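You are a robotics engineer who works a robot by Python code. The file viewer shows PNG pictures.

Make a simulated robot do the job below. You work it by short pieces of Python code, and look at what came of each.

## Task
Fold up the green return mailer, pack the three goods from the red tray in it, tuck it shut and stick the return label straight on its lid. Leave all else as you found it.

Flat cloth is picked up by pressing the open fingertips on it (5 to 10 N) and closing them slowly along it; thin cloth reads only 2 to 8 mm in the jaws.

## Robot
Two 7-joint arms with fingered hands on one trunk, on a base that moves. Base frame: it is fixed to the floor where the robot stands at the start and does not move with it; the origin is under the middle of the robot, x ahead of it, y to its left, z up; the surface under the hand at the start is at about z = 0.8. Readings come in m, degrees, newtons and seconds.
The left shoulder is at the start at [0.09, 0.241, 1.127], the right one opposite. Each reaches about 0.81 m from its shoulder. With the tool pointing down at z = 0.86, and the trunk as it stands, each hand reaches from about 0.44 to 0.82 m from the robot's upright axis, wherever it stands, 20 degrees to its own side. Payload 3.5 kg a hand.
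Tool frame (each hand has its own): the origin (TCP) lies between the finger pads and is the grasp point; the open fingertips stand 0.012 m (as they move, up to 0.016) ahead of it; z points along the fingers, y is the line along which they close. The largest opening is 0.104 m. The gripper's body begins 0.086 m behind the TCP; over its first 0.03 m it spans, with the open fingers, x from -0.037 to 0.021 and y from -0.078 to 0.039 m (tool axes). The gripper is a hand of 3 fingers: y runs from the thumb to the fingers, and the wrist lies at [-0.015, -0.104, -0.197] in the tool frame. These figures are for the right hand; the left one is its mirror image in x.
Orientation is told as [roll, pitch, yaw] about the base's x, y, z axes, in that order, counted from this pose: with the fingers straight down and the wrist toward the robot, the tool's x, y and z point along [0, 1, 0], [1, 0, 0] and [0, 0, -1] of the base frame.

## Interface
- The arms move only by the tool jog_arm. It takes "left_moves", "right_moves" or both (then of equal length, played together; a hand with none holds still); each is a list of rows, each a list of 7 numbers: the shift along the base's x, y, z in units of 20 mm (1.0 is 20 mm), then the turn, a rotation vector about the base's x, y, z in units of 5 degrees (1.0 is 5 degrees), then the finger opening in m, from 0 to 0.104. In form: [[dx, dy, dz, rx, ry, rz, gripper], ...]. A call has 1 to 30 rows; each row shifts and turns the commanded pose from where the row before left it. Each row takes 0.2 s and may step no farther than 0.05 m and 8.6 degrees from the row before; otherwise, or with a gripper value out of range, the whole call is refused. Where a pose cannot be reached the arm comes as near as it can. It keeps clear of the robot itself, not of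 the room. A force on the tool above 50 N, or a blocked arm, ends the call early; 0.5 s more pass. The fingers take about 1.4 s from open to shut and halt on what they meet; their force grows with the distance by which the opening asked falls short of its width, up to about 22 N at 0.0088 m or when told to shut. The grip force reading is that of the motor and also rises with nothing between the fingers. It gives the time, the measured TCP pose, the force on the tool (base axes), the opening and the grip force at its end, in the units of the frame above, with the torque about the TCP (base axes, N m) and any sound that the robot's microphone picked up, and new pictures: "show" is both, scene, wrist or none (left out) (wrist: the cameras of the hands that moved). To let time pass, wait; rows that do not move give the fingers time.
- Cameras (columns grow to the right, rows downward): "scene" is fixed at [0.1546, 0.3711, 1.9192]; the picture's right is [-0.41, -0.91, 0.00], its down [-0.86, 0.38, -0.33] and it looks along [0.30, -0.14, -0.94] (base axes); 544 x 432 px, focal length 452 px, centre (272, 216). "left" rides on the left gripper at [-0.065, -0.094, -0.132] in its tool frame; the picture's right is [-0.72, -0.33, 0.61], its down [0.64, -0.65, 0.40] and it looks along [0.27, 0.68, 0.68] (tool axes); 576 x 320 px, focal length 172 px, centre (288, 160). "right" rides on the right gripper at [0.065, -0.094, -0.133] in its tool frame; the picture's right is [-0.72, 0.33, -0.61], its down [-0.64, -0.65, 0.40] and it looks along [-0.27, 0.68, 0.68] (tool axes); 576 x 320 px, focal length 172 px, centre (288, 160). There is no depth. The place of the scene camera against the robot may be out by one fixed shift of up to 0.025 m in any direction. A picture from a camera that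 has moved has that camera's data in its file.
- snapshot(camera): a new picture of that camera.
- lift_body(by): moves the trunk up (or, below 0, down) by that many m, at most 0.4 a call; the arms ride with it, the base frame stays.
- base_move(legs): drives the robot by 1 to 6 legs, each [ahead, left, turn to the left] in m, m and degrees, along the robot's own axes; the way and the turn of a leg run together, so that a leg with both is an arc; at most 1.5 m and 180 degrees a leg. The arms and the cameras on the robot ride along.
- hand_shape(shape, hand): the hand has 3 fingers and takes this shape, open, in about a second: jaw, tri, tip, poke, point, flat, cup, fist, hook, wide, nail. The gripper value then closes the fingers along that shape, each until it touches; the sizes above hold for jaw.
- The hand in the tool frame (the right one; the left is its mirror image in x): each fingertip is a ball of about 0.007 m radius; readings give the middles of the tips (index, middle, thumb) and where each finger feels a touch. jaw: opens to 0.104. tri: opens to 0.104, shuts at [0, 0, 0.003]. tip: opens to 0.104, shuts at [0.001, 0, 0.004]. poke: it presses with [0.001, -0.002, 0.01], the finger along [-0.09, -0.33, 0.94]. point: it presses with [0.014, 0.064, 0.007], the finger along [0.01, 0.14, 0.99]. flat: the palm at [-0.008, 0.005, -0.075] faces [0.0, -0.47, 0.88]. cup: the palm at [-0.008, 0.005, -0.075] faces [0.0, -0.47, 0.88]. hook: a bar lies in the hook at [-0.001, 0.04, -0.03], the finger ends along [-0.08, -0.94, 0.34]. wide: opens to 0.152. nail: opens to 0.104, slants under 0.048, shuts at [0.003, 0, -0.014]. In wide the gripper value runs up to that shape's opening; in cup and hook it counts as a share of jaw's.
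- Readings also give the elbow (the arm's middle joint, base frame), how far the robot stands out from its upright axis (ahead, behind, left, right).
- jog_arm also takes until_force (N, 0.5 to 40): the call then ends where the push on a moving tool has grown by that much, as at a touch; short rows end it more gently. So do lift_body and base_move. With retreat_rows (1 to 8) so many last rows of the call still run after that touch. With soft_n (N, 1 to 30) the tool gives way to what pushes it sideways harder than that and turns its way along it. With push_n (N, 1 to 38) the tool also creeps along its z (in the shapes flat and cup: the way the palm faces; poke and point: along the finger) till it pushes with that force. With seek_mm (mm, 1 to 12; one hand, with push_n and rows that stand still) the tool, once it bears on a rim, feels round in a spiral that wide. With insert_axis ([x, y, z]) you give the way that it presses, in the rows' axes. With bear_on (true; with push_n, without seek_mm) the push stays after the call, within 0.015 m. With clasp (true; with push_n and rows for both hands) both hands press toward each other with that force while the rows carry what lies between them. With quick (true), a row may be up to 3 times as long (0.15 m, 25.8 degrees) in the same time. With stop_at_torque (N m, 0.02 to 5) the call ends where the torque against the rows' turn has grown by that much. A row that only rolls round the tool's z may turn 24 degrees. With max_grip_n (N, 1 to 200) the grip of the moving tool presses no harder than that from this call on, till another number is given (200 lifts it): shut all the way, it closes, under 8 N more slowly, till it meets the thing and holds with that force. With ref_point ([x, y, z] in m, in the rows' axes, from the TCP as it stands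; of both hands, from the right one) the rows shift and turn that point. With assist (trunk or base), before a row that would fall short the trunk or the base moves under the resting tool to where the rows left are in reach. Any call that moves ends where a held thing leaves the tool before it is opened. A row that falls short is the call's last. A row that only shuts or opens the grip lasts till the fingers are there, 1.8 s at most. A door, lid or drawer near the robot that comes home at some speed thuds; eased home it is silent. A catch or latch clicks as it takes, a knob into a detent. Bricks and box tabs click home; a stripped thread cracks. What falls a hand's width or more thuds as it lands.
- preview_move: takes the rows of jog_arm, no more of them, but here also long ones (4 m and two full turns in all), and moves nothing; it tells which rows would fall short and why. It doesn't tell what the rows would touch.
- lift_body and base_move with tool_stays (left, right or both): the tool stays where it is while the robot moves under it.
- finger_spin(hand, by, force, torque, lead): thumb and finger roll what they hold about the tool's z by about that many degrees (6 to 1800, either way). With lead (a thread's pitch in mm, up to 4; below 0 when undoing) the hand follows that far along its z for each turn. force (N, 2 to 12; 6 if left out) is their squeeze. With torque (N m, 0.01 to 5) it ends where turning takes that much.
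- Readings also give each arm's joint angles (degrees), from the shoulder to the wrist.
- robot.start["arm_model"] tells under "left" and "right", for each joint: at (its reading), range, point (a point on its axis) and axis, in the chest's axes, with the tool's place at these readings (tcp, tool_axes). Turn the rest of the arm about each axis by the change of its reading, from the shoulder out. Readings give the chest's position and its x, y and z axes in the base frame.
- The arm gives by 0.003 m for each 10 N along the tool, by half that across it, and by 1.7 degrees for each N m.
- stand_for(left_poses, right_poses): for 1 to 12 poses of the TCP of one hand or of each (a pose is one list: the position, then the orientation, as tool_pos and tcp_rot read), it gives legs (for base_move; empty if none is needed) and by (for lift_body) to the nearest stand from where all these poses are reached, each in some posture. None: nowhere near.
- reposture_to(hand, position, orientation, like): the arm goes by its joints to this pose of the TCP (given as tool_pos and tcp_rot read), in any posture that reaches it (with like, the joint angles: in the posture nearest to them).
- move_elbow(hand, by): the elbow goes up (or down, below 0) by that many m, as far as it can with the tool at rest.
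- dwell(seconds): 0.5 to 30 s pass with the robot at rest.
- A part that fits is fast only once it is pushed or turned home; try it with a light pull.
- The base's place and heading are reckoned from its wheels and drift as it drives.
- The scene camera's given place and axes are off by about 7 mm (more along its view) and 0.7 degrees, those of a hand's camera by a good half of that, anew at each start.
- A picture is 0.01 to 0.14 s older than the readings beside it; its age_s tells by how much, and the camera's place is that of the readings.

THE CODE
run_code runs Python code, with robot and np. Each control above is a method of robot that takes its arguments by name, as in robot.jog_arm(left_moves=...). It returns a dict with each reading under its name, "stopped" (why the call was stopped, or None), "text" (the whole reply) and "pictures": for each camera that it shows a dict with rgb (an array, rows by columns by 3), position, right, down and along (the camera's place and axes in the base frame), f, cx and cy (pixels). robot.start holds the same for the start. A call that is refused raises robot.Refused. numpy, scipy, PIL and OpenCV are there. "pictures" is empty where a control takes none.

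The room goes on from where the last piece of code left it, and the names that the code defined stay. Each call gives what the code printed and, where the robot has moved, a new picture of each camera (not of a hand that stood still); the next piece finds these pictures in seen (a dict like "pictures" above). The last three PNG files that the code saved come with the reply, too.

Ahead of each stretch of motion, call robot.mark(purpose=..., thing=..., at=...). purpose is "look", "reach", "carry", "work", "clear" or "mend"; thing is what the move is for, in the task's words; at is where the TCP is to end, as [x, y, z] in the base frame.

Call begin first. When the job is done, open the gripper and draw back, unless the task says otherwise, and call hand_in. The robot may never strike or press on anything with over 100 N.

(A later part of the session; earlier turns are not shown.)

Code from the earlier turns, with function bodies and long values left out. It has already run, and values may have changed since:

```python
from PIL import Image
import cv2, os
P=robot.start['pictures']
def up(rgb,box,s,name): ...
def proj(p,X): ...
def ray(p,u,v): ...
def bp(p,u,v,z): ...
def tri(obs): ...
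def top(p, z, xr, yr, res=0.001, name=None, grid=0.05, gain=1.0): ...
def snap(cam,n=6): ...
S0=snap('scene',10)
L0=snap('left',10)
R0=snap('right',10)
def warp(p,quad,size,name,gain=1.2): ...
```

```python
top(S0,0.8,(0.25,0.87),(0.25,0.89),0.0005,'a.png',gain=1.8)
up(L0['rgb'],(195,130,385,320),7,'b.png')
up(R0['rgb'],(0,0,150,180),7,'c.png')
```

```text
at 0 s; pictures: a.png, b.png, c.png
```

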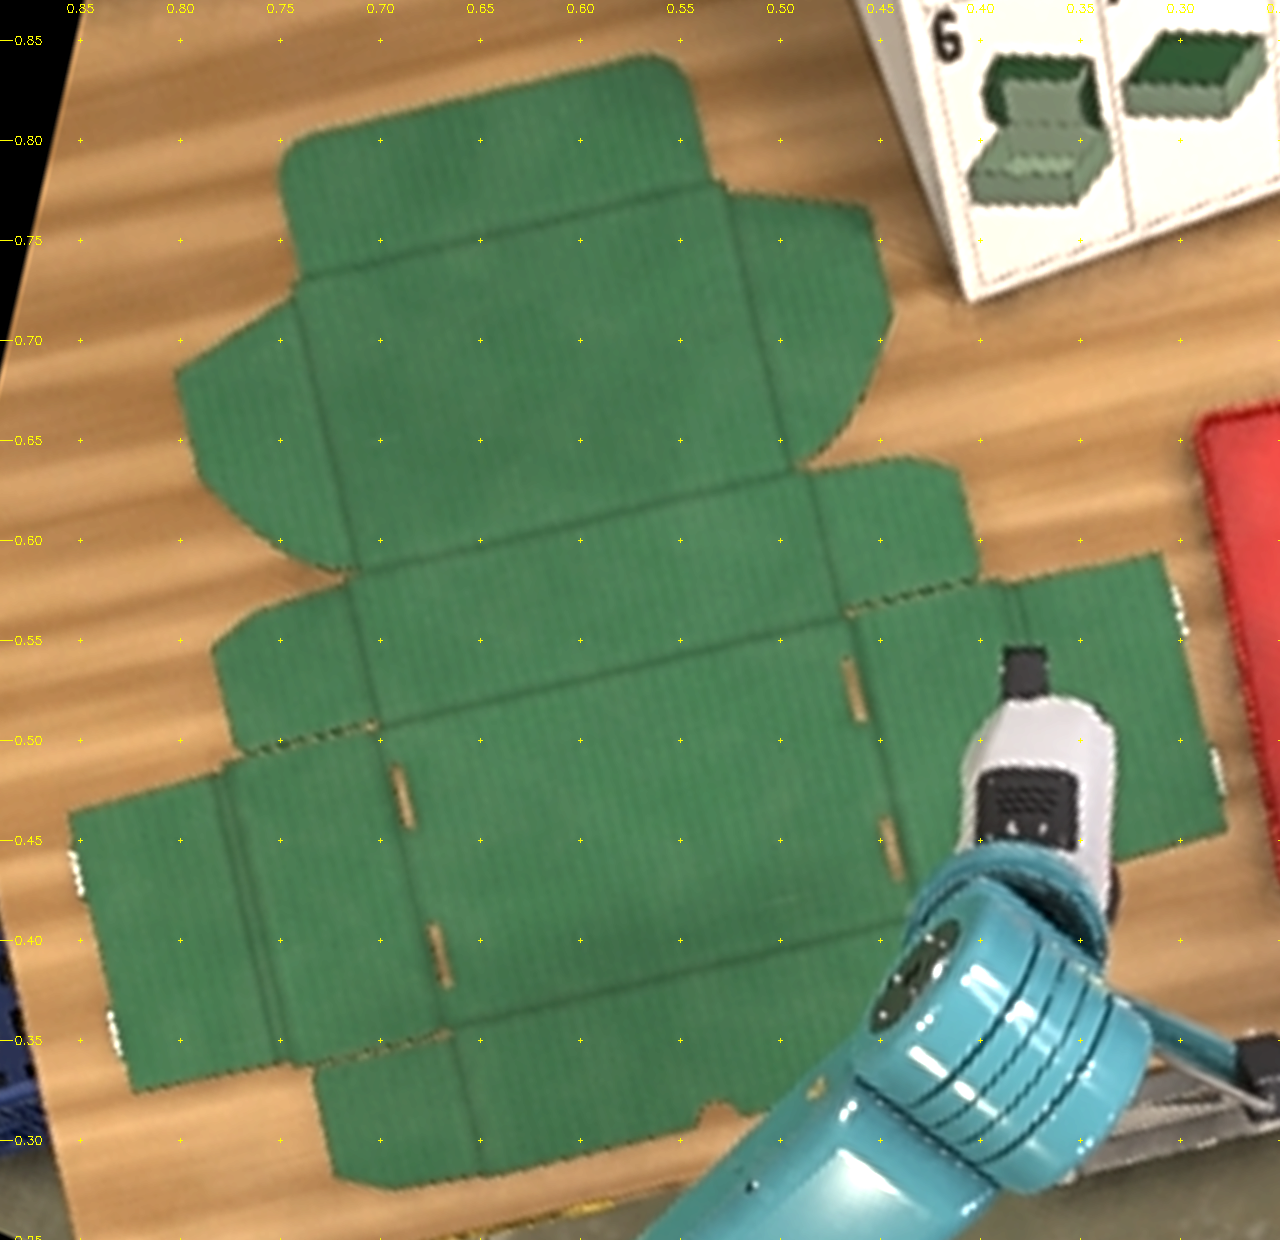

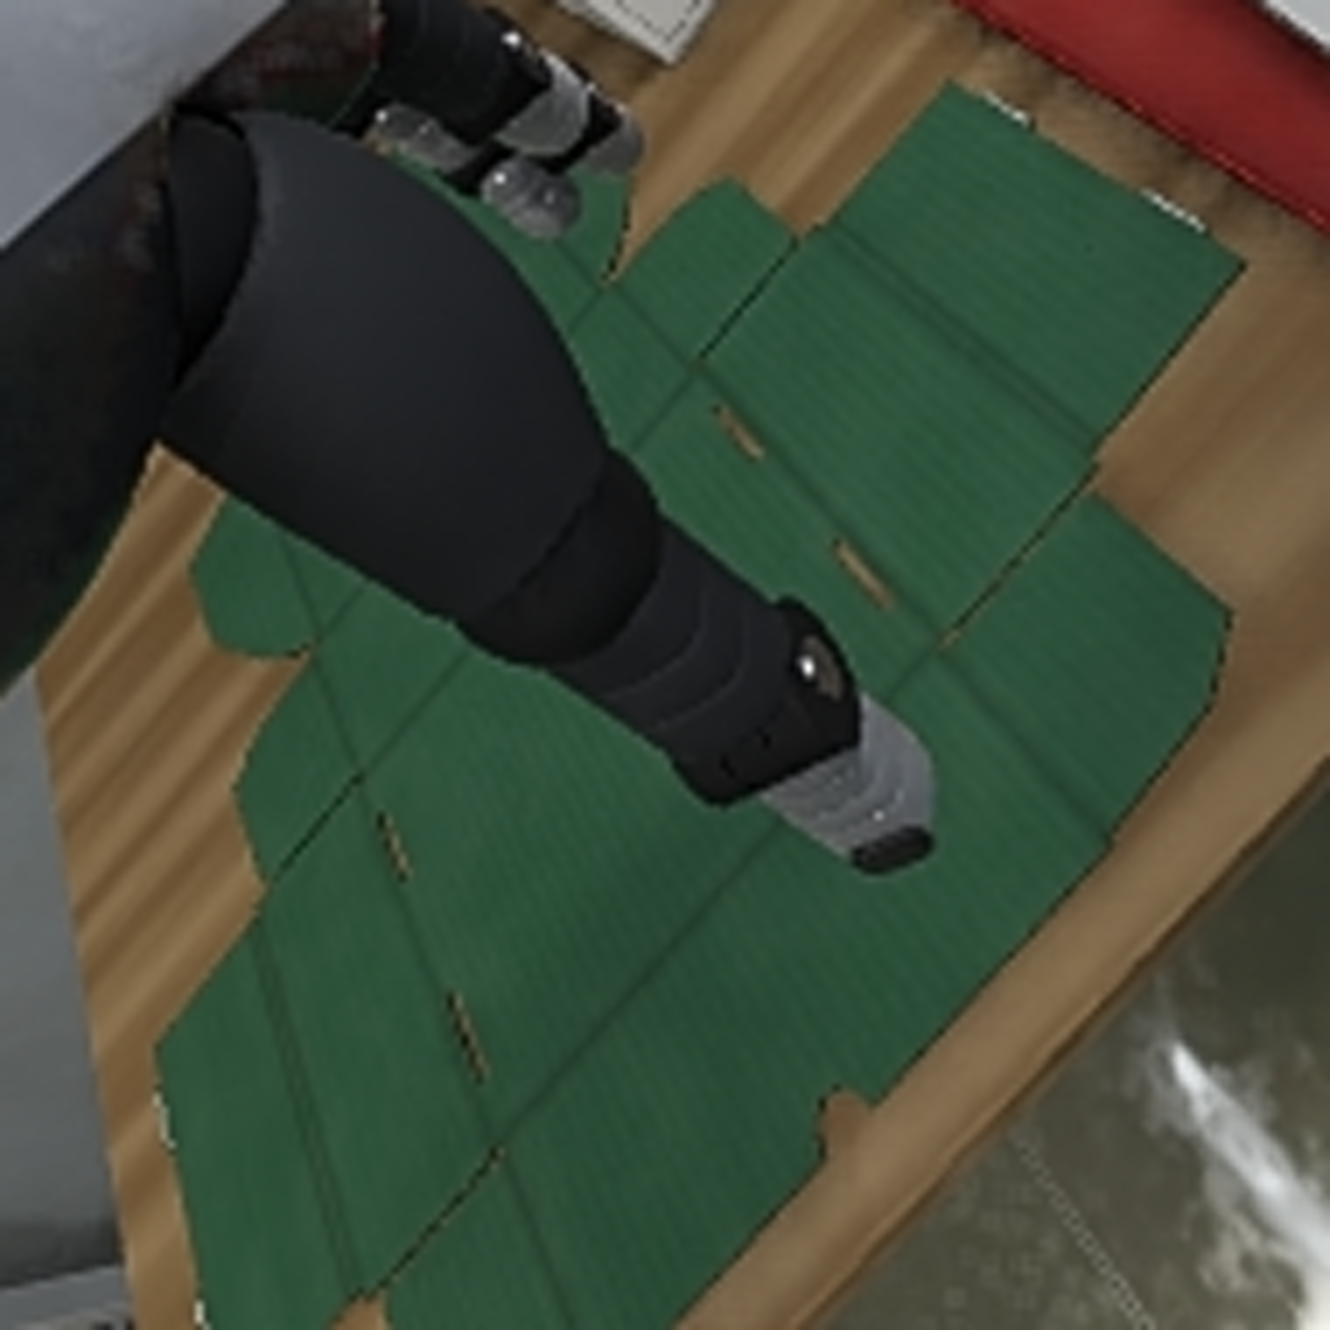

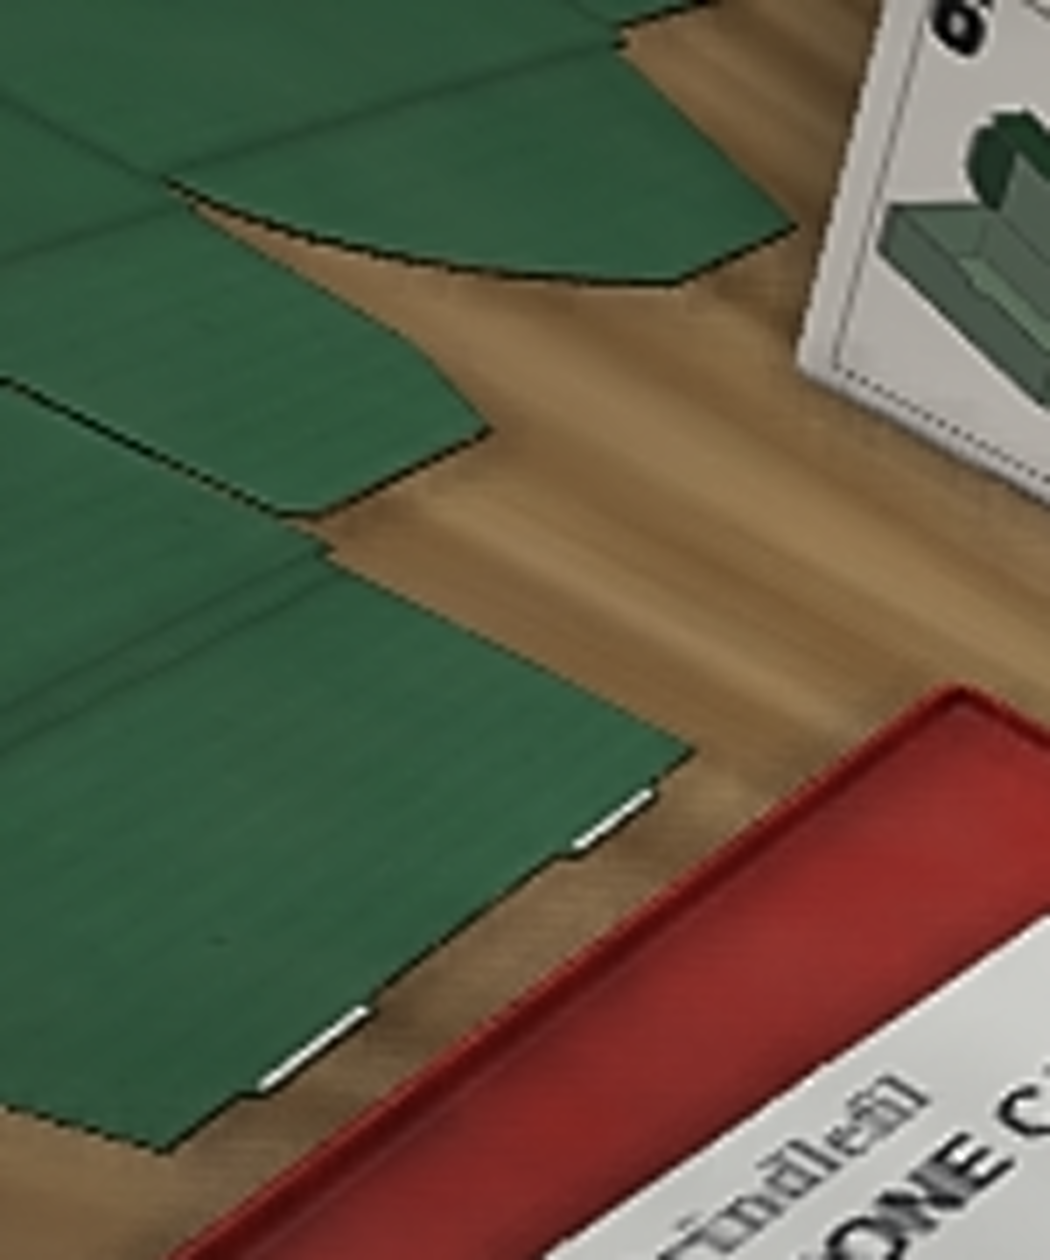

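```python
from scipy.optimize import least_squares
from scipy.spatial.transform import Rotation as Rot
def sT(c,r): return proj(S0,[0.87-r*0.0005,0.89-c*0.0005,0.8])
def lZ(X,Y): return np.array([195+X/7,130+Y/7])
def rZ(X,Y): return np.array([X/7,Y/7])
pts={
'RiB':dict(s=sT(1160,551),l=lZ(950,80),r=rZ(693,748)),
'RiF':dict(s=sT(1226,829),l=lZ(1245,265),r=rZ(163,1148)),
'bBR':dict(s=sT(848,615),l=lZ(697,365)),
'bFR':dict(l=lZ(937,648)),
'bBL':dict(s=sT(380,724),l=lZ(362,775)),
'bFL':dict(s=sT(450,1029),l=lZ(500,1152)),
'LiB':dict(s=sT(69,814),l=lZ(155,1047)),
'LiF':dict(s=sT(132,1093)),
'eBR':dict(s=sT(958,473),l=lZ(730,178),r=rZ(490,428)),
'eFR':dict(l=lZ(1232,612)),
'eBL':dict(s=sT(212,650),l=lZ(235,790)),
'eFL':dict(s=sT(334,1174)),
'fTR':dict(l=lZ(1112,843)),
'fTL':dict(s=sT(484,1177)),
'dR1':dict(s=sT(867,206),r=rZ(797,225)),
'dR2':dict(s=sT(892,314),r=rZ(680,280)),
'dL1':dict(s=sT(174,372)),
'dL2':dict(s=sT(199,478)),
'hR':dict(s=sT(797,470),r=rZ(160,178)),
'hL':dict(s=sT(357,572)),
'wTL':dict(s=sT(349,577)),
'wTR':dict(s=sT(812,472)),
'lFL':dict(s=sT(293,281)),
'lFR':dict(s=sT(723,183),r=rZ(615,22)),
'tk':dict(s=sT(480,93)),
'oLB':dict(s=sT(222,767)),
'oLF':dict(s=sT(286,1062)),
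'oRB':dict(s=sT(1003,581),l=lZ(818,226),r=rZ(330,547)),
'board':dict(s=sT(970,301),l=lZ(668,62),r=rZ(797,368)),
}
def adj(p,d):
    q=dict(p);Rm=Rot.from_rotvec(d[3:6]).as_matrix()
    q['position']=np.array(p['position'])+d[:3]
    for k in('right','down','along'): q[k]=Rm@np.array(p[k])
    return q
names=list(pts)
def res(x):
    cs={'s':adj(S0,x[0:6]),'l':adj(L0,x[6:12]),'r':adj(R0,x[12:18])}
    out=list(x[0:3]/0.016)+list(x[3:6]/np.radians(0.5))+list(x[6:9]/0.003)+list(x[9:12]/np.radians(0.3))+list(x[12:15]/0.003)+list(x[15:18]/np.radians(0.3))
    for i,n in enumerate(names):
        X=[x[19+2*i],x[20+2*i],x[18]]
        for k,uv in pts[n].items(): out+=list((proj(cs[k],X)-uv)/0.4)
    return np.array(out)
x0=np.zeros(19+2*len(names));x0[18]=0.8
for i,n in enumerate(names):
    k=list(pts[n])[0];x0[19+2*i:21+2*i]=bp({'s':S0,'l':L0,'r':R0}[k],*pts[n][k],0.8)[:2]
sol=least_squares(res,x0);x=sol.x
print(np.round(x[:19],4),np.sqrt(np.mean(sol.fun**2)))
W={n:x[19+2*i:21+2*i] for i,n in enumerate(names)}
dS=x[:6].copy();ZT=x[18]
C=(W['bBR']+W['bFL']+W['bBL']+W['bFR'])/4
d=W['LiB']-W['RiB']+W['LiF']-W['RiF'];d/=np.linalg.norm(d);th=np.arctan2(-d[0],d[1]);print('C',C,'th',np.degrees(th))
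ex=np.array([np.cos(th),np.sin(th)]);ey=d
for n in names: print(n,np.round([(W[n]-C)@ex*1000,(W[n]-C)@ey*1000],1))
```

```text
[ 9.500e-03 -6.000e-03 -2.400e-03  2.500e-03 -8.600e-03  1.900e-03
 -5.000e-03 -1.800e-03  2.500e-03  3.800e-03  9.000e-03  2.200e-03
  4.700e-03  2.000e-03 -2.400e-03 -8.700e-03  4.000e-04 -7.000e-03
  8.007e-01] 0.6559443663867638
C [0.47815811 0.56276885] th 13.56111189986724
RiB [  71.  -279.6]
RiF [ -71.7 -279.4]
bBR [  78.  -121.1]
bFR [ -78.3 -119. ]
bBL [ 79.  119.3]
bFL [-78.7 120.8]
LiB [ 71.5 281.5]
LiF [-72.2 283. ]
eBR [ 134.3 -191.7]
eFR [-136.2 -192.2]
eBL [134.9 192.9]
eFL [-135.1  194. ]
fTR [-153.3 -119.9]
fTL [-154.1  121.5]
dR1 [ 274.  -178.3]
dR2 [ 220.7 -178.9]
dL1 [275.1 179.5]
dL2 [220.3 179.6]
hR [ 154.  -111.9]
hL [155.8 113.4]
wTL [154.3 117.9]
wTR [ 151.4 -119.8]
lFL [305.7 111. ]
lFR [ 304.  -108.2]
tk [375.9  -2.1]
oLB [ 76.3 201.7]
oLF [-75.  204.5]
oRB [  76.5 -199.9]
board [ 216.  -214.8]
at 0 s; pictures: none, as the robot has not moved
```

```python
R_DOWN=np.array([[0,1,0],[1,0,0],[0,0,-1.]]).T
def rpy2R(r): return Rot.from_euler('xyz',r,degrees=True).as_matrix()@R_DOWN
def R2rpy(R): return Rot.from_matrix(R@R_DOWN.T).as_euler('xyz',degrees=True)
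AM=robot.start['arm_model']
def fk(h,q,st):
    m=AM[h];R=np.eye(3);t=np.zeros(3);pp=[]
    for i in range(7):
        a=np.array(m['axis'][i]);p=np.array(m['point'][i]);pp.append(R@p+t)
        Ri=Rot.from_rotvec(a/np.linalg.norm(a)*np.radians(q[i]-m['at'][i])).as_matrix()
        t=t+R@(p-Ri@p);R=R@Ri
    Cx=np.array(st['chest axes']).T;c=np.array(st['chest position'])
    return c+Cx@(R@np.array(m['tcp'])+t),Cx@R@np.array(m['tool_axes']).T,[c+Cx@p for p in pp]
st0=robot.start
for h in('left','right'):
    p,R,pp=fk(h,st0[h+'_joint angles'],st0);print(h,p,R2rpy(R),st0[h+'_tool_pos'],np.round(pp,3).tolist())
def ik(h,p,R,st,q0,w=0.002):
    rg=np.array(AM[h]['range']);q0=np.clip(q0,rg[:,0]+1,rg[:,1]-1)
    def f(q):
        pp,RR,_=fk(h,q,st)
        return np.r_[(pp-p)*1000,np.degrees(Rot.from_matrix(RR@R.T).as_rotvec())*2,w*(q-q0)]
    s=least_squares(f,q0,bounds=(rg[:,0],rg[:,1]),max_nfev=60)
    return s.x,np.linalg.norm(s.fun[:6])
D=0.58
for nm,p,r in [('front',[D-0.14,-0.05,0.81],[0,0,0]),('front tilt',[D-0.14,-0.05,0.81],[0,-20,0]),('front yaw',[D-0.14,-0.05,0.81],[0,-20,30]),('side',[D,-0.27,0.81],[0,0,90]),('side t',[D,-0.27,0.81],[0,-20,90]),('side up',[D,-0.1,0.96],[0,0,90]),('side in',[D,-0.06,0.85],[0,0,90]),('hold',[D,-0.06,0.81],[0,0,60]),('back',[D+0.14,-0.15,0.81],[0,15,0]),('back90',[D+0.14,-0.18,0.81],[0,0,90]),('back135',[D+0.14,-0.15,0.81],[0,-15,135]),('lidup',[D+0.08,-0.15,0.98],[0,-30,60])]:
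    q,e=ik('right',np.array(p),rpy2R(r),st0,np.array([40,50,-10,100,70,-70,40.]))
    print(nm,np.round(q),round(e,2),np.round(fk('right',q,st0)[2][3],2))
```

```text
left [0.38427095 0.36266499 1.05345799] [0.04085494 0.02824102 0.02137462] [0.3848, 0.362, 1.0541] [[0.089, 0.174, 1.127], [0.089, 0.241, 1.127], [0.096, 0.329, 1.105], [0.134, 0.536, 1.072], [0.193, 0.5, 1.135], [0.28, 0.378, 1.251], [0.313, 0.378, 1.207]]
right [ 0.5184314  -0.00160763  1.09548789] [ 0.02171884  0.0860996  -0.02018886] [0.5193, -0.0036, 1.0963] [[0.089, -0.173, 1.127], [0.089, -0.24, 1.127], [0.179, -0.253, 1.132], [0.39, -0.26, 1.157], [0.417, -0.183, 1.203], [0.414, -0.017, 1.293], [0.447, -0.017, 1.249]]
front [  56.   23.  -71.  124.   15. -104.   76.] 0.01 [ 0.3  -0.33  0.93]
front tilt [ 23.  14. -56. 129. -30. -90.  52.] 0.0 [ 0.16 -0.29  0.84]
front yaw [ 23.  29. -46. 132.   3. -65.  30.] 0.0 [ 0.16 -0.37  0.86]
side [ 64.  31. -31.  57.  80. -94. -80.] 0.0 [ 0.32 -0.38  0.98]
side t [ 65.  28. -23.  38.  92. -97. -96.] 0.0 [ 0.32 -0.37  0.99]
side up [ 79.  18. -38.  70.  81. -97. -49.] 0.0 [ 0.37 -0.31  1.04]
side in [ 68.  13. -40.  66.  73. -87. -55.] 0.0 [ 0.35 -0.29  0.98]
hold [ 60.  20. -46.  83.  58. -71. -19.] 0.0 [ 0.32 -0.32  0.95]
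back [ 88.  -3. -51.  11.  44. -60.  14.] 5.43 [ 0.39 -0.2   1.07]
back90 [ 87.   8. -61.  11.  98. -67. -96.] 35.02 [ 0.39 -0.26  1.07]
back135 [  88.    6.  -62.   11.   98.  -79. -131.] 84.02 [ 0.39 -0.24  1.07]
lidup [ 66.  29. -26.  74.  88. -66. -43.] 0.0 [ 0.33 -0.37  0.99]
at 0 s; pictures: none, as the robot has not moved
```

```python
robot.mark(purpose="reach",thing="green return mailer",at=[0.46,0.555,1.096])
r=robot.base_move(legs=[[0.0066,0.4403,13.56]])
print(r['text'])
for k,p in r['pictures'].items(): print(k,{a:(np.round(b,4) if a!='rgb' else b.shape) for a,b in p.items()})
```

```text
clock: 2.8
left_tool_pos: [0.2424, 0.8812, 1.0541]
left_tcp_rot: [0.0, 0.0, 13.9]
left_contact_force: [0.2, 0.4, 0.2]
left_torque: [0.04, -0.01, 0.02]
left_gripper_width: 0.1037
left_gripper_force: 0.0
left_shape: jaw
left_fingertips: [[-0.0067, 0.058, 0.0029], [0.0118, 0.0588, 0.004], [-0.0002, -0.0588, 0.0018]]
left_joint angles: [28.6, 75.3, 23.4, 137.4, 82.7, -102.2, 41.2]
left_elbow: [-0.0398, 0.9902, 1.0743]
right_tool_pos: [0.4604, 0.5596, 1.0957]
right_tcp_rot: [0.1, 0.0, 13.9]
right_contact_force: [-0.6, -0.4, -1.2]
right_torque: [0.01, 0.03, 0.02]
right_gripper_width: 0.1037
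right_gripper_force: 0.0
right_shape: jaw
right_fingertips: [[0.0056, 0.0576, 0.0025], [-0.011, 0.0595, 0.0036], [-0.0005, -0.0591, 0.0015]]
right_joint angles: [104.5, 8.7, -61.4, 97.0, 56.8, -112.9, 72.7]
right_elbow: [0.3977, 0.2766, 1.1595]
trunk travel left (down, up): [-0.225, 0.529]
robot x, y, heading: [-0.0479, 0.4397, 13.8]
stands out: [0.595, 0.24, 0.608, 0.325]
chest position: [0.0262, 0.456, 1.1318]
chest axes: [[0.952, 0.2357, -0.1953], [-0.2403, 0.9707, 0.0004], [0.1897, 0.0465, 0.9807]]
scene {'position': array([0.1546, 0.3711, 1.9192]), 'right': array([-0.4075, -0.9132,  0.    ]), 'down': array([-0.8614,  0.3844, -0.332 ]), 'along': array([ 0.3032, -0.1353, -0.9433]), 'f': np.float64(451.9), 'cx': np.float64(272.0), 'cy': np.float64(216.0), 'age_s': np.float64(0.104), 'rgb': (432, 544, 3)}
at 3 s; pictures: scene, right, left
```

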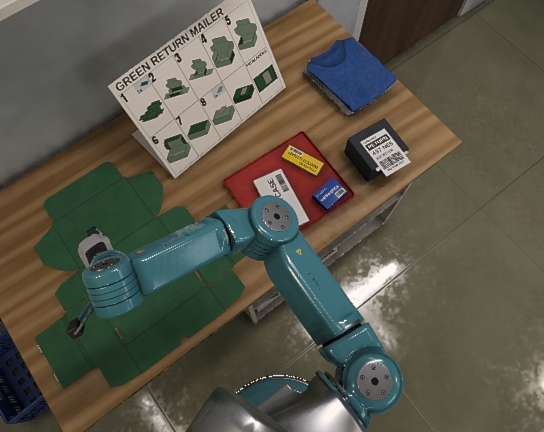

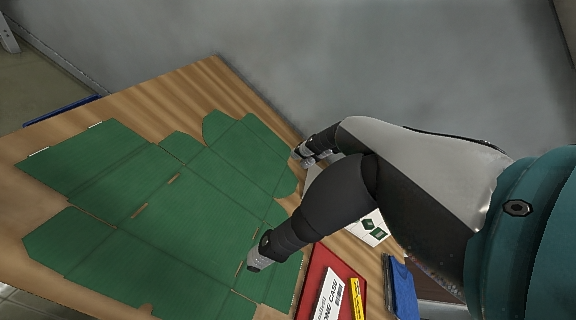

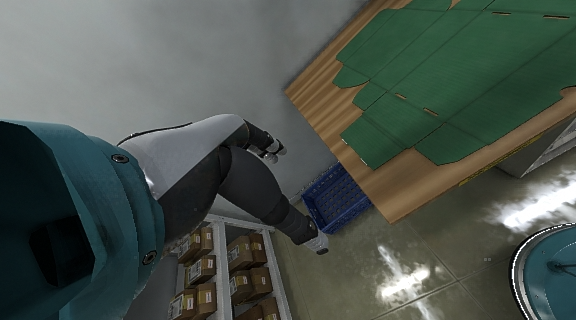

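```python
st1=r
S1=snap('scene',8);L1=snap('left',8);R1=snap('right',8)
def upg(rgb,box,s,name,gain=1.5):
    x0,y0,x1,y1=box
    im=cv2.resize(rgb[y0:y1,x0:x1],None,fx=s,fy=s,interpolation=cv2.INTER_CUBIC)
    Image.fromarray(np.clip(im*gain,0,255).astype(np.uint8)).save(name)
upg(R1['rgb'],(0,100,320,320),5,'a.png')
upg(L1['rgb'],(320,0,576,180),6,'b.png')
upg(S1['rgb'],(330,105,425,190),12,'c.png',1.1)
```

```text
at 3 s; pictures: a.png, b.png, c.png
```

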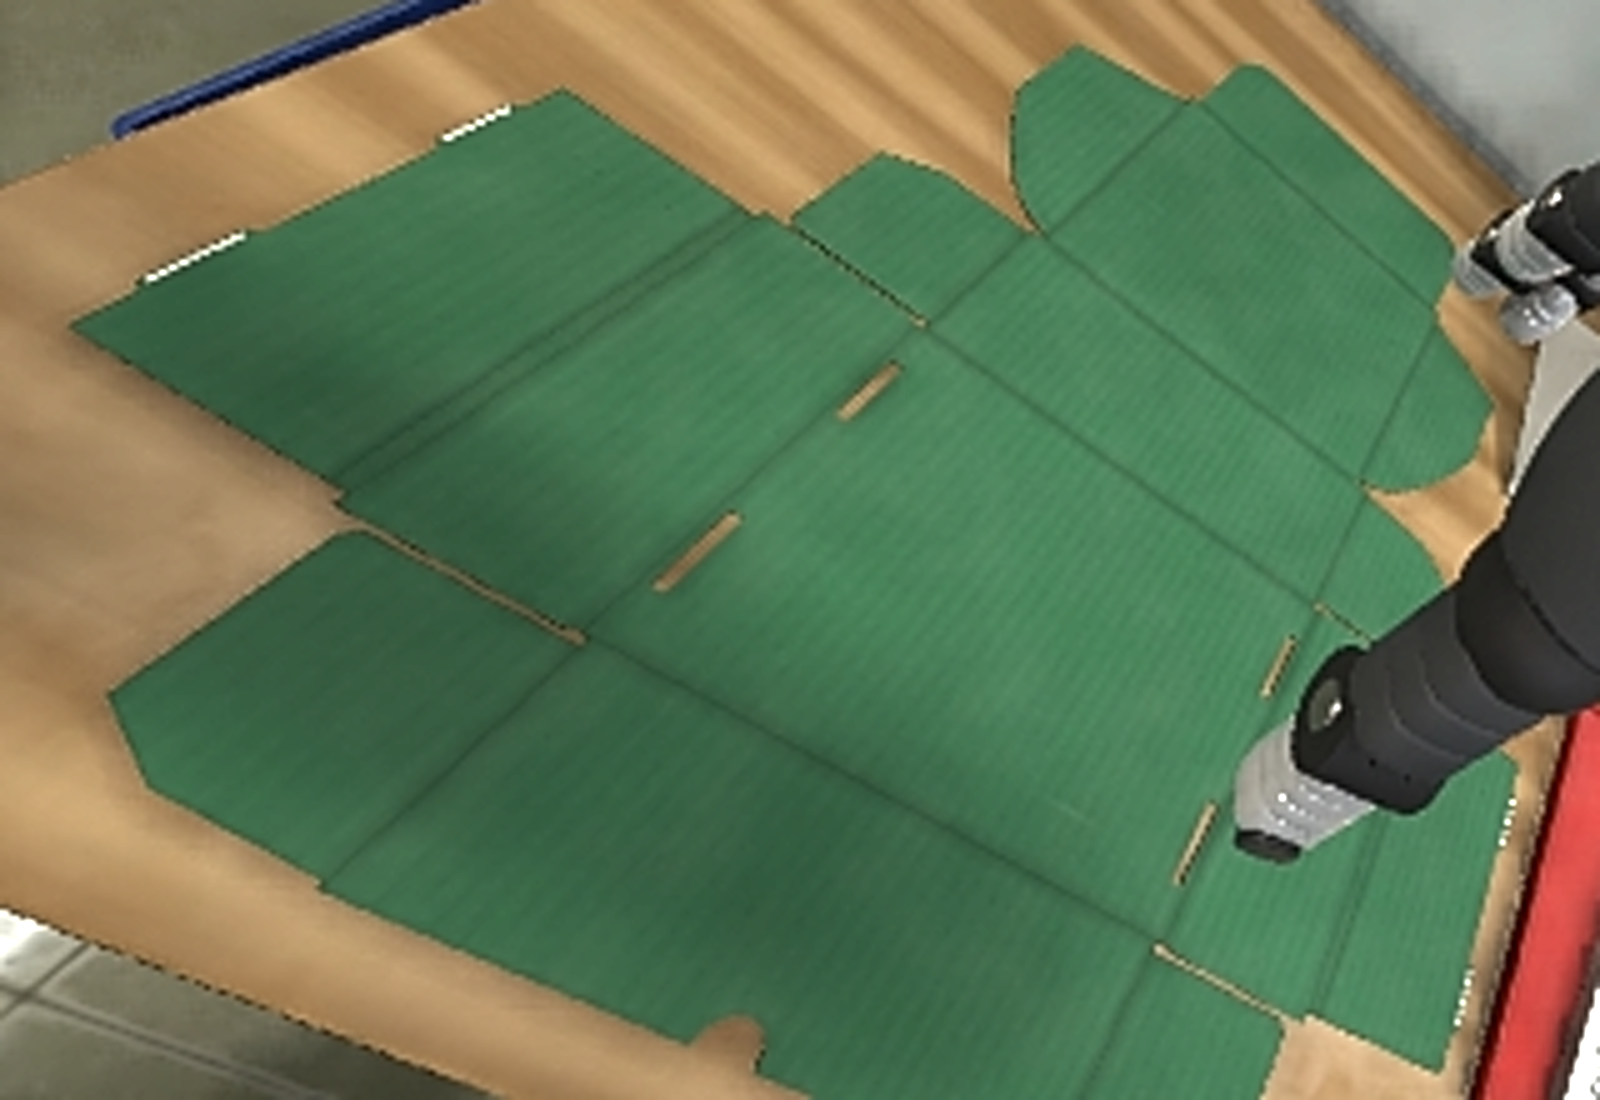

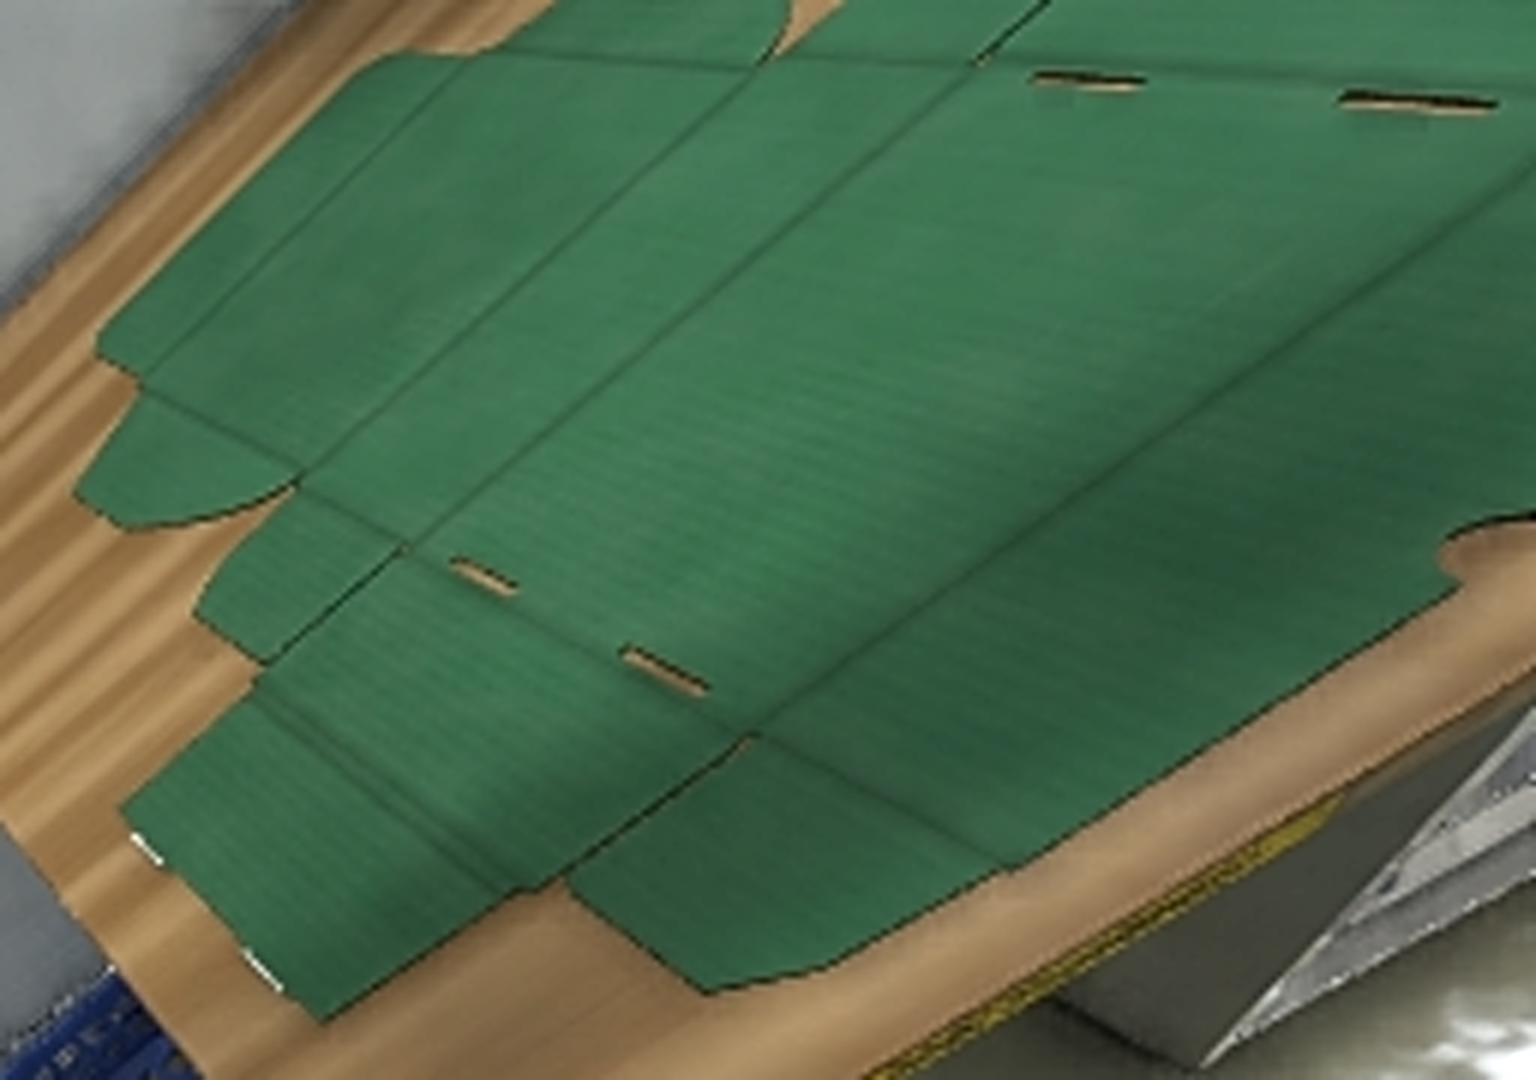

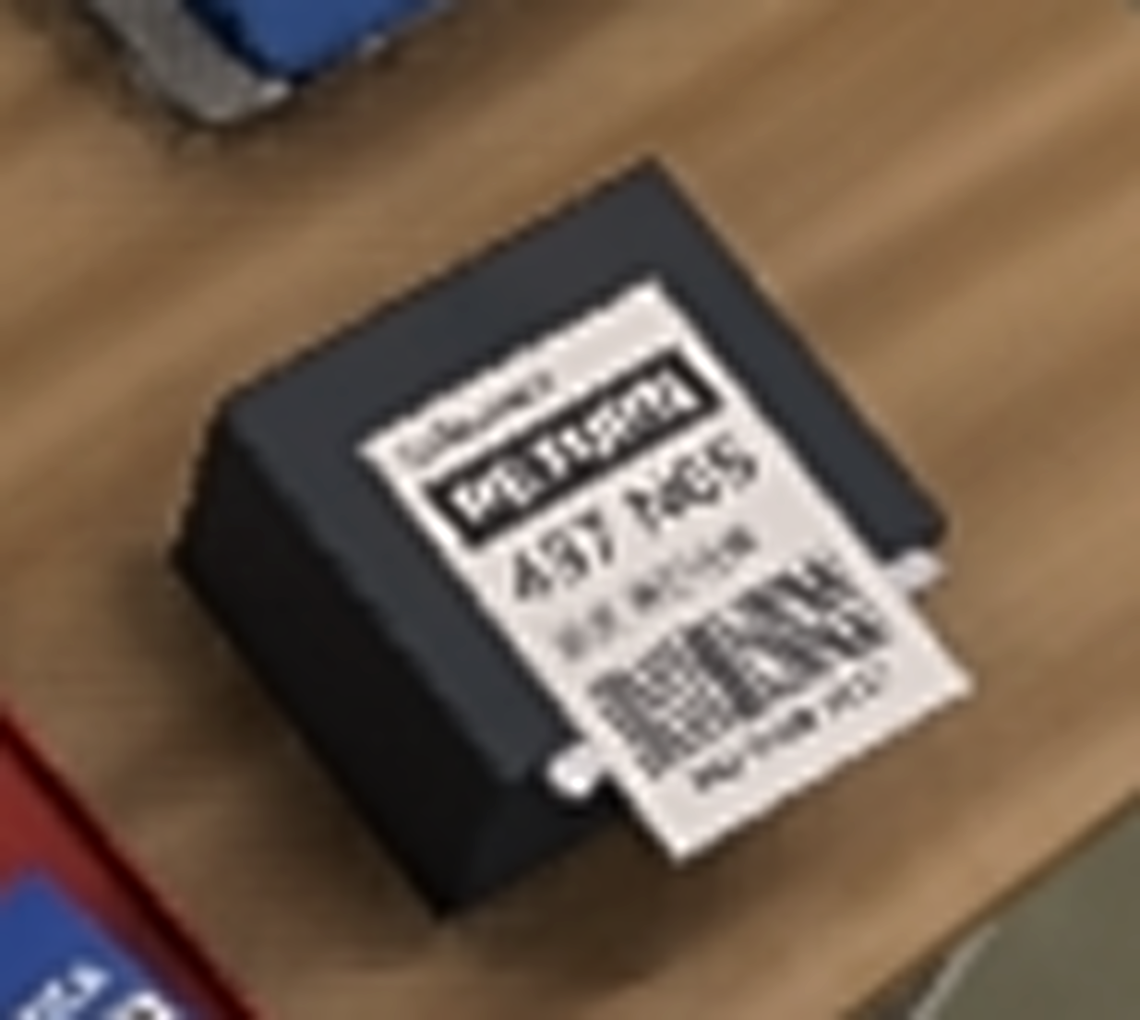

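```python
def r1(X,Y): return np.array([X/5,100+Y/5])
def l1(X,Y): return np.array([320+X/6,Y/6])
# model points: name -> (param a index/sign, ...) ; symmetric pairs share parameters
par0=dict(A=78,B=120,iA=71.5,iB=281,eA=135,eB=193,H=154,hB=112,lA=305,d1=274,d2=220,dB=179,s1=24,s2=56,sB=114,oA=76,oB=199,iB0=206)
def model(q):
    m={}
    for S,s in(('L',1),('R',-1)):
        m[S+'iB']=(q['iA'],s*q['iB']);m[S+'iF']=(-q['iA'],s*q['iB'])
        m['bB'+S]=(q['A'],s*q['B']);m['bF'+S]=(-q['A'],s*q['B'])
        m['eB'+S]=(q['eA'],s*q['eB']);m['eF'+S]=(-q['eA'],s*q['eB'])
        m['fT'+S]=(-q['H'],s*q['B']);m['h'+S]=(q['H'],s*q['hB']);m['lF'+S]=(q['lA'],s*q['hB'])
        m['d'+S+'1']=(q['d1'],s*q['dB']);m['d'+S+'2']=(q['d2'],s*q['dB'])
        m['s'+S+'1']=(q['s2'],s*q['sB']);m['s'+S+'2']=(q['s1'],s*q['sB']);m['s'+S+'3']=(-q['s1'],s*q['sB']);m['s'+S+'4']=(-q['s2'],s*q['sB'])
        m['o'+S+'B']=(q['oA'],s*q['oB']);m['o'+S+'F']=(-q['oA'],s*q['oB'])
        m['j'+S+'B']=(q['iA'],s*q['iB0']);m['j'+S+'F']=(-q['iA'],s*q['iB0'])
    return m
obsR1=dict(LiB=r1(563,89),LiF=r1(70,325),bBL=r1(926,324),bFL=r1(588,637),bBR=r1(1316,604),bFR=r1(1157,943),eBL=r1(884,152),eFL=r1(107,695),fTL=r1(318,887),hL=r1(1042,234),hR=r1(1364,484),lFL=r1(1197,101),lFR=r1(1437,315),dL1=r1(1079,43),dL2=r1(1016,92),dR1=r1(1494,405),RiB=r1(1518,770),RiF=r1(1441,1074),sL1=r1(897,364),sL2=r1(840,418),sL3=r1(735,513),sL4=r1(658,588),sR1=r1(1293,636),sR2=r1(1266,696),sR3=r1(1213,802),sR4=r1(1177,884),oLB=r1(765,211),oLF=r1(334,501),jLF=r1(332,472))
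obsL1=dict(LiB=l1(119,807),LiF=l1(325,1022),bBL=l1(408,548),bFL=l1(755,733),bBR=l1(976,64),eBL=l1(194,613),eFL=l1(707,992),fTL=l1(1014,869),hL=l1(303,476),hR=l1(757,67),lFL=l1(140,385),dL1=l1(73,492),dL2=l1(126,530),sL1=l1(453,561),sL2=l1(516,592),sL3=l1(624,650),sL4=l1(708,693),sR1=l1(1034,77),sR2=l1(1144,83),sR3=l1(1339,97),sR4=l1(1498,107))
mk=model(par0).keys()
obsS={n:pts[n]['s'] for n in pts if n in mk and 's' in pts[n] and n[0]!='o' and n!='lFR'}
obsL0={n:pts[n]['l'] for n in pts if n in mk and 'l' in pts[n]}
obsR0={n:pts[n]['r'] for n in pts if n in mk and 'r' in pts[n] and n!='lFR'}
def adjc(p,d):
    # correction in the camera's own axes
    Rc=np.array([p['right'],p['down'],p['along']]).T
    q=dict(p);q['position']=np.array(p['position'])+Rc@d[:3];Rn=Rc@Rot.from_rotvec(d[3:6]).as_matrix()
    q['right'],q['down'],q['along']=Rn.T
    return q
def b2w(ab,pose,z):
    c,s=np.cos(pose[2]),np.sin(pose[2]);a,b=ab[0]/1000,ab[1]/1000
    return np.array([pose[0]+c*a-s*b,pose[1]+s*a+c*b,z])
pk=list(par0)
def res2(x):
    ds,dl,dr=x[0:6],x[6:12],x[12:18];z=x[18];pose1=x[19:22];pose0=pose1+x[22:25];q=dict(zip(pk,x[25:]));m=model(q)
    out=list(ds[:3]/0.016)+list(ds[3:]/np.radians(0.5))+list(dl[:3]/0.0025)+list(dl[3:]/np.radians(0.3))+list(dr[:3]/0.0025)+list(dr[3:]/np.radians(0.3))+list(x[22:24]/0.006)+[x[24]/np.radians(0.5)]+[(z-0.802)/0.01]
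    for cam,d,ob,pose in((S0,ds,obsS,pose1),(L0,dl,obsL0,pose0),(R0,dr,obsR0,pose0),(L1,dl,obsL1,pose1),(R1,dr,obsR1,pose1)):
        c=adjc(cam,d)
        for n,uv in ob.items(): out+=list((proj(c,b2w(m[n],pose,z))-uv)/0.4)
    return np.array(out)
x0=np.r_[np.zeros(18),0.802,C,th,0,0,0,[par0[k] for k in pk]]
sol=least_squares(res2,x0,loss='soft_l1',x_scale=np.r_[np.ones(25)*0.001,np.ones(len(pk))]);x=sol.x
print(np.round(x[:25],4),np.sqrt(np.mean(sol.fun**2)),np.degrees(x[21]))
Q=dict(zip(pk,np.round(x[25:],1)));print(Q)
cov=np.linalg.inv(sol.jac.T@sol.jac);print(np.round(np.sqrt(np.diag(cov))[:25],4))
CAL=dict(scene=x[0:6].copy(),left=x[6:12].copy(),right=x[12:18].copy());POSE=x[19:22].copy();ZB=x[18]
```

```text
[-3.000e-04 -7.500e-03  1.250e-02  1.100e-02 -9.000e-03 -3.200e-03
 -4.000e-04  2.100e-03 -7.100e-03 -1.700e-03  3.400e-03  1.100e-03
  4.000e-04 -7.000e-04  7.400e-03 -1.700e-03  4.100e-03  3.400e-03
  8.037e-01  4.807e-01  5.650e-01  2.400e-01 -1.700e-03 -4.600e-03
 -4.100e-03] 0.9143187659527549 13.74994111489621
{'A': np.float64(78.2), 'B': np.float64(118.8), 'iA': np.float64(71.0), 'iB': np.float64(278.9), 'eA': np.float64(135.6), 'eB': np.float64(190.7), 'H': np.float64(153.2), 'hB': np.float64(111.0), 'lA': np.float64(303.6), 'd1': np.float64(273.3), 'd2': np.float64(218.5), 'dB': np.float64(177.3), 's1': np.float64(24.5), 's2': np.float64(56.9), 'sB': np.float64(115.0), 'oA': np.float64(77.8), 'oB': np.float64(198.8), 'iB0': np.float64(207.0)}
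[0.0068 0.0089 0.0076 0.0069 0.0051 0.004  0.0022 0.0029 0.0056 0.0029
 0.0026 0.0027 0.0023 0.0022 0.0059 0.0031 0.0033 0.0029 0.0068 0.0057
 0.0025 0.0038 0.0022 0.0052 0.0022]
at 3 s; pictures: none, as the robot has not moved
```

```python
from scipy.spatial.transform import Slerp
from scipy.interpolate import PchipInterpolator
ZT=0.801
def Rz(t): return Rot.from_rotvec([0,0,t]).as_matrix()
def Wp(p): return b2w(p[:2],POSE,ZT+p[2]/1000)
def Bp(w): 
    d=Rz(-POSE[2])@(np.array(w)-[POSE[0],POSE[1],ZT]); return d*1000
def WR(r): return Rz(POSE[2])@rpy2R(r)
def BR(R): return R2rpy(Rz(-POSE[2])@R)
last=st1
CMD={}
def sync(h,r=None,g=None):
    r=r or last
    CMD[h]=[np.array(r[h+'_tool_pos']),rpy2R(r[h+'_tcp_rot']),g if g is not None else (CMD[h][2] if h in CMD else 0.104)]
for h in('left','right'): sync(h)
def wp(p,r,g,pt=None):
    # waypoint: tool point pt (mm, tool axes) at box point p (mm); orientation r in box frame; opening g (mm)
    R=WR(r) if np.ndim(r)==1 else Rz(POSE[2])@r; w=Wp(np.array(p,float))
    if pt is not None: w=w-R@np.array(pt)/1000
    return [w,R,g/1000]
def dense(h,wps,step,rstep,start=None):
    pts_=[start or CMD[h]]+list(wps);s=[0]
    for a,b in zip(pts_,pts_[1:]):
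        s.append(s[-1]+max(np.linalg.norm(b[0]-a[0])*1000/step,np.degrees(Rot.from_matrix(b[1]@a[1].T).magnitude())/rstep,abs(b[2]-a[2])/0.016,1e-3))
    return pts_,np.array(s)
def sample(pts_,s,n,smooth,ease):
    t=np.linspace(0,1,n+1)
    if ease: t=0.5*t+0.5*(t*t*(3-2*t))
    t=np.clip(t*s[-1],0,s[-1])
    Pp=np.array([p[0] for p in pts_])
    pos=PchipInterpolator(s,Pp)(t) if smooth and len(s)>2 else np.stack([np.interp(t,s,Pp[:,i]) for i in range(3)],1)
    Rs=Slerp(s,Rot.from_matrix([p[1] for p in pts_]))(t);g=np.interp(t,s,[p[2] for p in pts_])
    rows=[list((pos[i+1]-pos[i])/0.02)+list(np.degrees((Rs[i+1]*Rs[i].inv()).as_rotvec())/5)+[float(np.clip(g[i+1],0,0.152))] for i in range(n)]
    return [[float(v) for v in r] for r in rows]
def plan(left=None,right=None,step=30,rstep=6,smooth=True,ease=True,hold=0,n=None):
    dd={h:dense(h,w,step,rstep) for h,w in(('left',left),('right',right)) if w}
    n=n or max(1,int(np.ceil(max(s[-1] for _,s in dd.values())-1e-6)))
    out={h+'_moves':sample(p,s,n,smooth,ease) for h,(p,s) in dd.items()}
    for k in out: out[k]+= [[0,0,0,0,0,0,out[k][-1][6]]]*hold
    return out,{h:p[-1] for h,(p,s) in dd.items()}
def rep(r,hs=('left','right')):
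    print('t',r['clock'],'stopped:',r['stopped'])
    for h in hs:
        p=Bp(r[h+'_tool_pos']);R=rpy2R(r[h+'_tcp_rot'])
        print(' ',h,'tcp',np.round(p,1),'rot',np.round(BR(R),1),'F',np.round(Rz(-POSE[2])@np.array(r[h+'_contact_force']),1),'T',np.round(Rz(-POSE[2])@np.array(r[h+'_torque']),2),'w',r[h+'_gripper_width'],'gf',r[h+'_gripper_force'],'cmd-err',np.round(Bp(CMD[h][0])-p,1))
        print('     tips',[np.round(p+Rz(-POSE[2])@R@np.array(t)*1000,1).tolist() for t in r[h+'_fingertips']],'elbow',np.round(Bp(r[h+'_elbow'])),'q',r[h+'_joint angles'])
    known=('clock','left_tool_pos','left_tcp_rot','left_contact_force','left_torque','left_gripper','left_shape','left_fingertips','left_joint','left_elbow','right_tool_pos','right_tcp_rot','right_contact_force','right_torque','right_gripper','right_shape','right_fingertips','right_joint','right_elbow','trunk travel','robot x','stands out','chest')
    for l in r['text'].split('\n'):
        if not l.startswith(known): print('  >',l)
def prev(**k):
    m,_=plan(**k); print(len(list(m.values())[0]),'rows:',robot.preview_move(**m)['text'])
def go(left=None,right=None,step=30,rstep=6,smooth=True,ease=True,hold=0,n=None,quiet=False,**kw):
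    global last
    m,end=plan(left,right,step,rstep,smooth,ease,hold,n)
    N=len(list(m.values())[0])
    for i in range(0,N,30):
        r=robot.jog_arm(**{k:v[i:i+30] for k,v in m.items()},**kw);last=r
        if r['stopped']: break
    for h in end:
        if r['stopped'] or 'push_n' in kw or 'soft_n' in kw: sync(h,r,end[h][2])
        else: CMD[h]=list(end[h])
    if not quiet: rep(r)
    return r
def shape(h,s):
    global last
    last=robot.hand_shape(shape=s,hand=h);CMD[h][2]=0.152 if s=='wide' else 0.104
    print(h,s,last[h+'_fingertips'],last['stopped'])
def mark(p,t,at): robot.mark(purpose=p,thing=t,at=[float(v) for v in np.round(at[0] if isinstance(at,list) and len(at)==3 and np.ndim(at[0])==1 else Wp(np.array(at,float)),4)])
def cam(c,n=5): return adjc(snap(c,n),CAL[c])
rep(last)
prev(left=[wp([-165,170,140],[0,-5,-20],60),wp([-160,70,45],[0,-10,-20],40)],right=[wp([-25,-50,150],[0,0,40],40),wp([-20,-80,35],[0,0,65],20)])
for h,w in(('left',wp([-160,70,45],[0,-10,-20],40)),('left',wp([-150,70,10],[0,-10,-20],40)),('left',wp([-150,70,10],[0,-10,0],40)),('right',wp([-20,-80,14],[0,0,65],20))):
    q,e=ik(h,w[0],w[1],last,np.array(last[h+'_joint angles']));print(h,np.round(q),e,np.round(Bp(fk(h,q,last)[2][3])))
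```

```text
t 2.8 stopped: None
  left tcp [-156.3  363.7  253.1] rot [0.  0.  0.2] F [0.3 0.3 0.2] T [ 0.04 -0.02  0.02] w 0.1037 gf 0.0 cmd-err [0. 0. 0.]
     tips [[-98.3, 357.2, 250.2], [-97.5, 375.7, 249.1], [-215.1, 363.4, 251.3]] elbow [-405.  537.  273.] q [28.6, 75.3, 23.4, 137.4, 82.7, -102.2, 41.2]
  right tcp [-21.   -0.5 294.7] rot [0.1 0.  0.2] F [-0.7 -0.2 -1.2] T [0.02 0.03 0.02] w 0.1037 gf 0.0 cmd-err [0. 0. 0.]
     tips [[36.6, 5.3, 292.2], [38.5, -11.3, 291.1], [-80.1, -1.1, 293.2]] elbow [-149. -260.  358.] q [104.5, 8.7, -61.4, 97.0, 56.8, -112.9, 72.7]
13 rows: left hand would fall short: row 3, 4, 5, 6, 7, 8, 9, 10, 11, 12, 13 (row 3: joint 4 at its end (1 is at the shoulder); short by 0.019 m and 2.0 degrees; the last pose is in reach with the trunk moved by 0.05 m; with assist the robot looks for a place from which the rows are in reach)
left fingertips at the last pose, as now bent (base frame): [[0.365, 0.584, 0.853], [0.368, 0.6, 0.852], [0.251, 0.602, 0.834]]
right fingertips at the last pose, as now bent (base frame): [[0.486, 0.542, 0.833], [0.503, 0.539, 0.832], [0.469, 0.426, 0.834]]
left [  42.   30.  -63.  144.    6. -100.   54.] 7.12586544945453 [-299.  370.   97.]
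left [ 22.  26. -50. 141.  -3. -88.  39.] 0.00047050936550220893 [-378.  355.   54.]
left [  22.   17.  -57.  137.  -22. -103.   51.] 0.0025387497339158186 [-376.  307.   40.]
right [ 65.  36. -63. 100.  69. -62. -11.] 0.00044023131400796353 [-229. -395.  186.]
at 3 s; pictures: scene
```

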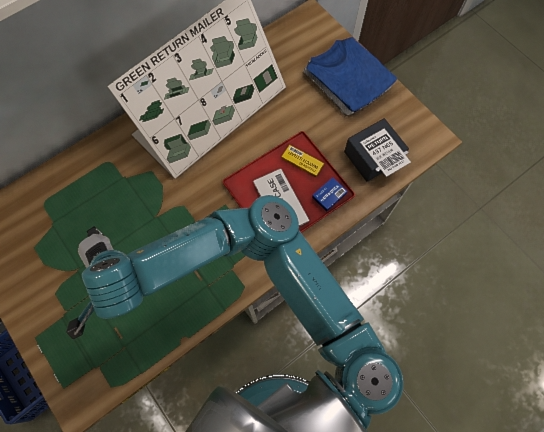

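```python
Lw=[wp([-120,210,150],[0,0,-15],70),wp([-135,60,45],[0,0,-15],40)];Rw=[wp([-25,-50,150],[0,0,40],50),wp([-20,-80,35],[0,0,65],16)]
m,_=plan(left=Lw,right=Rw);t=robot.preview_move(**m)['text'];print(t)
if 'short' not in t:
    mark("reach","green return mailer: front wall and base",Lw[-1])
    shape('left','nail')
    r=go(left=Lw,right=Rw,hold=2)
    print(r['left_fingertips'],r['right_fingertips'])
    L2=cam('left');R2=cam('right')
    upg(L2['rgb'],(0,0,576,320),2.7,'a.png');upg(R2['rgb'],(0,0,576,320),2.7,'b.png')
```

```text
every row is in reach
left fingertips at the last pose, as now bent (base frame): [[0.393, 0.585, 0.843], [0.395, 0.602, 0.842], [0.277, 0.593, 0.844]]
right fingertips at the last pose, as now bent (base frame): [[0.486, 0.542, 0.833], [0.503, 0.539, 0.832], [0.469, 0.426, 0.834]]
left nail [[-0.0013, 0.0582, 0.0035], [0.0084, -0.003, -0.0455], [-0.0002, -0.0588, 0.0018]] None
t 7.1 stopped: None
  left tcp [-135.4   61.3   44.6] rot [  0.2   0.1 -15. ] F [ 1.  -0.5 -1.2] T [ 0.02 -0.    0.  ] w 0.0405 gf 0.1 cmd-err [ 0.4 -1.3  0.4]
     tips [[-109.6, 53.4, 58.4], [-137.0, 71.8, 91.3], [-162.6, 67.5, 59.8]] elbow [-256.  353.  119.] q [51.9, 26.0, -62.8, 135.8, 20.1, -104.8, 60.4]
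  right tcp [-20.5 -76.6  36.9] rot [-0.4  0.2 64.7] F [ 0.7  0.8 -0.2] T [0.   0.01 0.02] w 0.0165 gf 0.1 cmd-err [ 0.5 -3.4 -1.9]
     tips [[-20.0, -59.7, 32.7], [-4.1, -67.4, 33.2], [-27.7, -90.0, 33.7]] elbow [-211. -403.  233.] q [78.1, 39.0, -76.3, 101.4, 75.3, -55.5, -5.6]
  > left_mean force: [-0.03, -0.01, -0.06]
  > right_mean force: [-0.24, -0.19, 0.07]
  > left joints allow a turn about the tool's z of: [250.0, -10.0]
  > right joints allow a turn about the tool's z of: [170.0, -150.0]
[[-0.0009, 0.027, -0.0139], [0.0099, -0.0044, -0.0467], [-0.001, -0.0279, -0.0152]] [[0.0068, 0.0155, 0.0041], [-0.0108, 0.0153, 0.0037], [0.0008, -0.0152, 0.0032]]
at 7 s; pictures: scene, right, left, a.png, b.png
```

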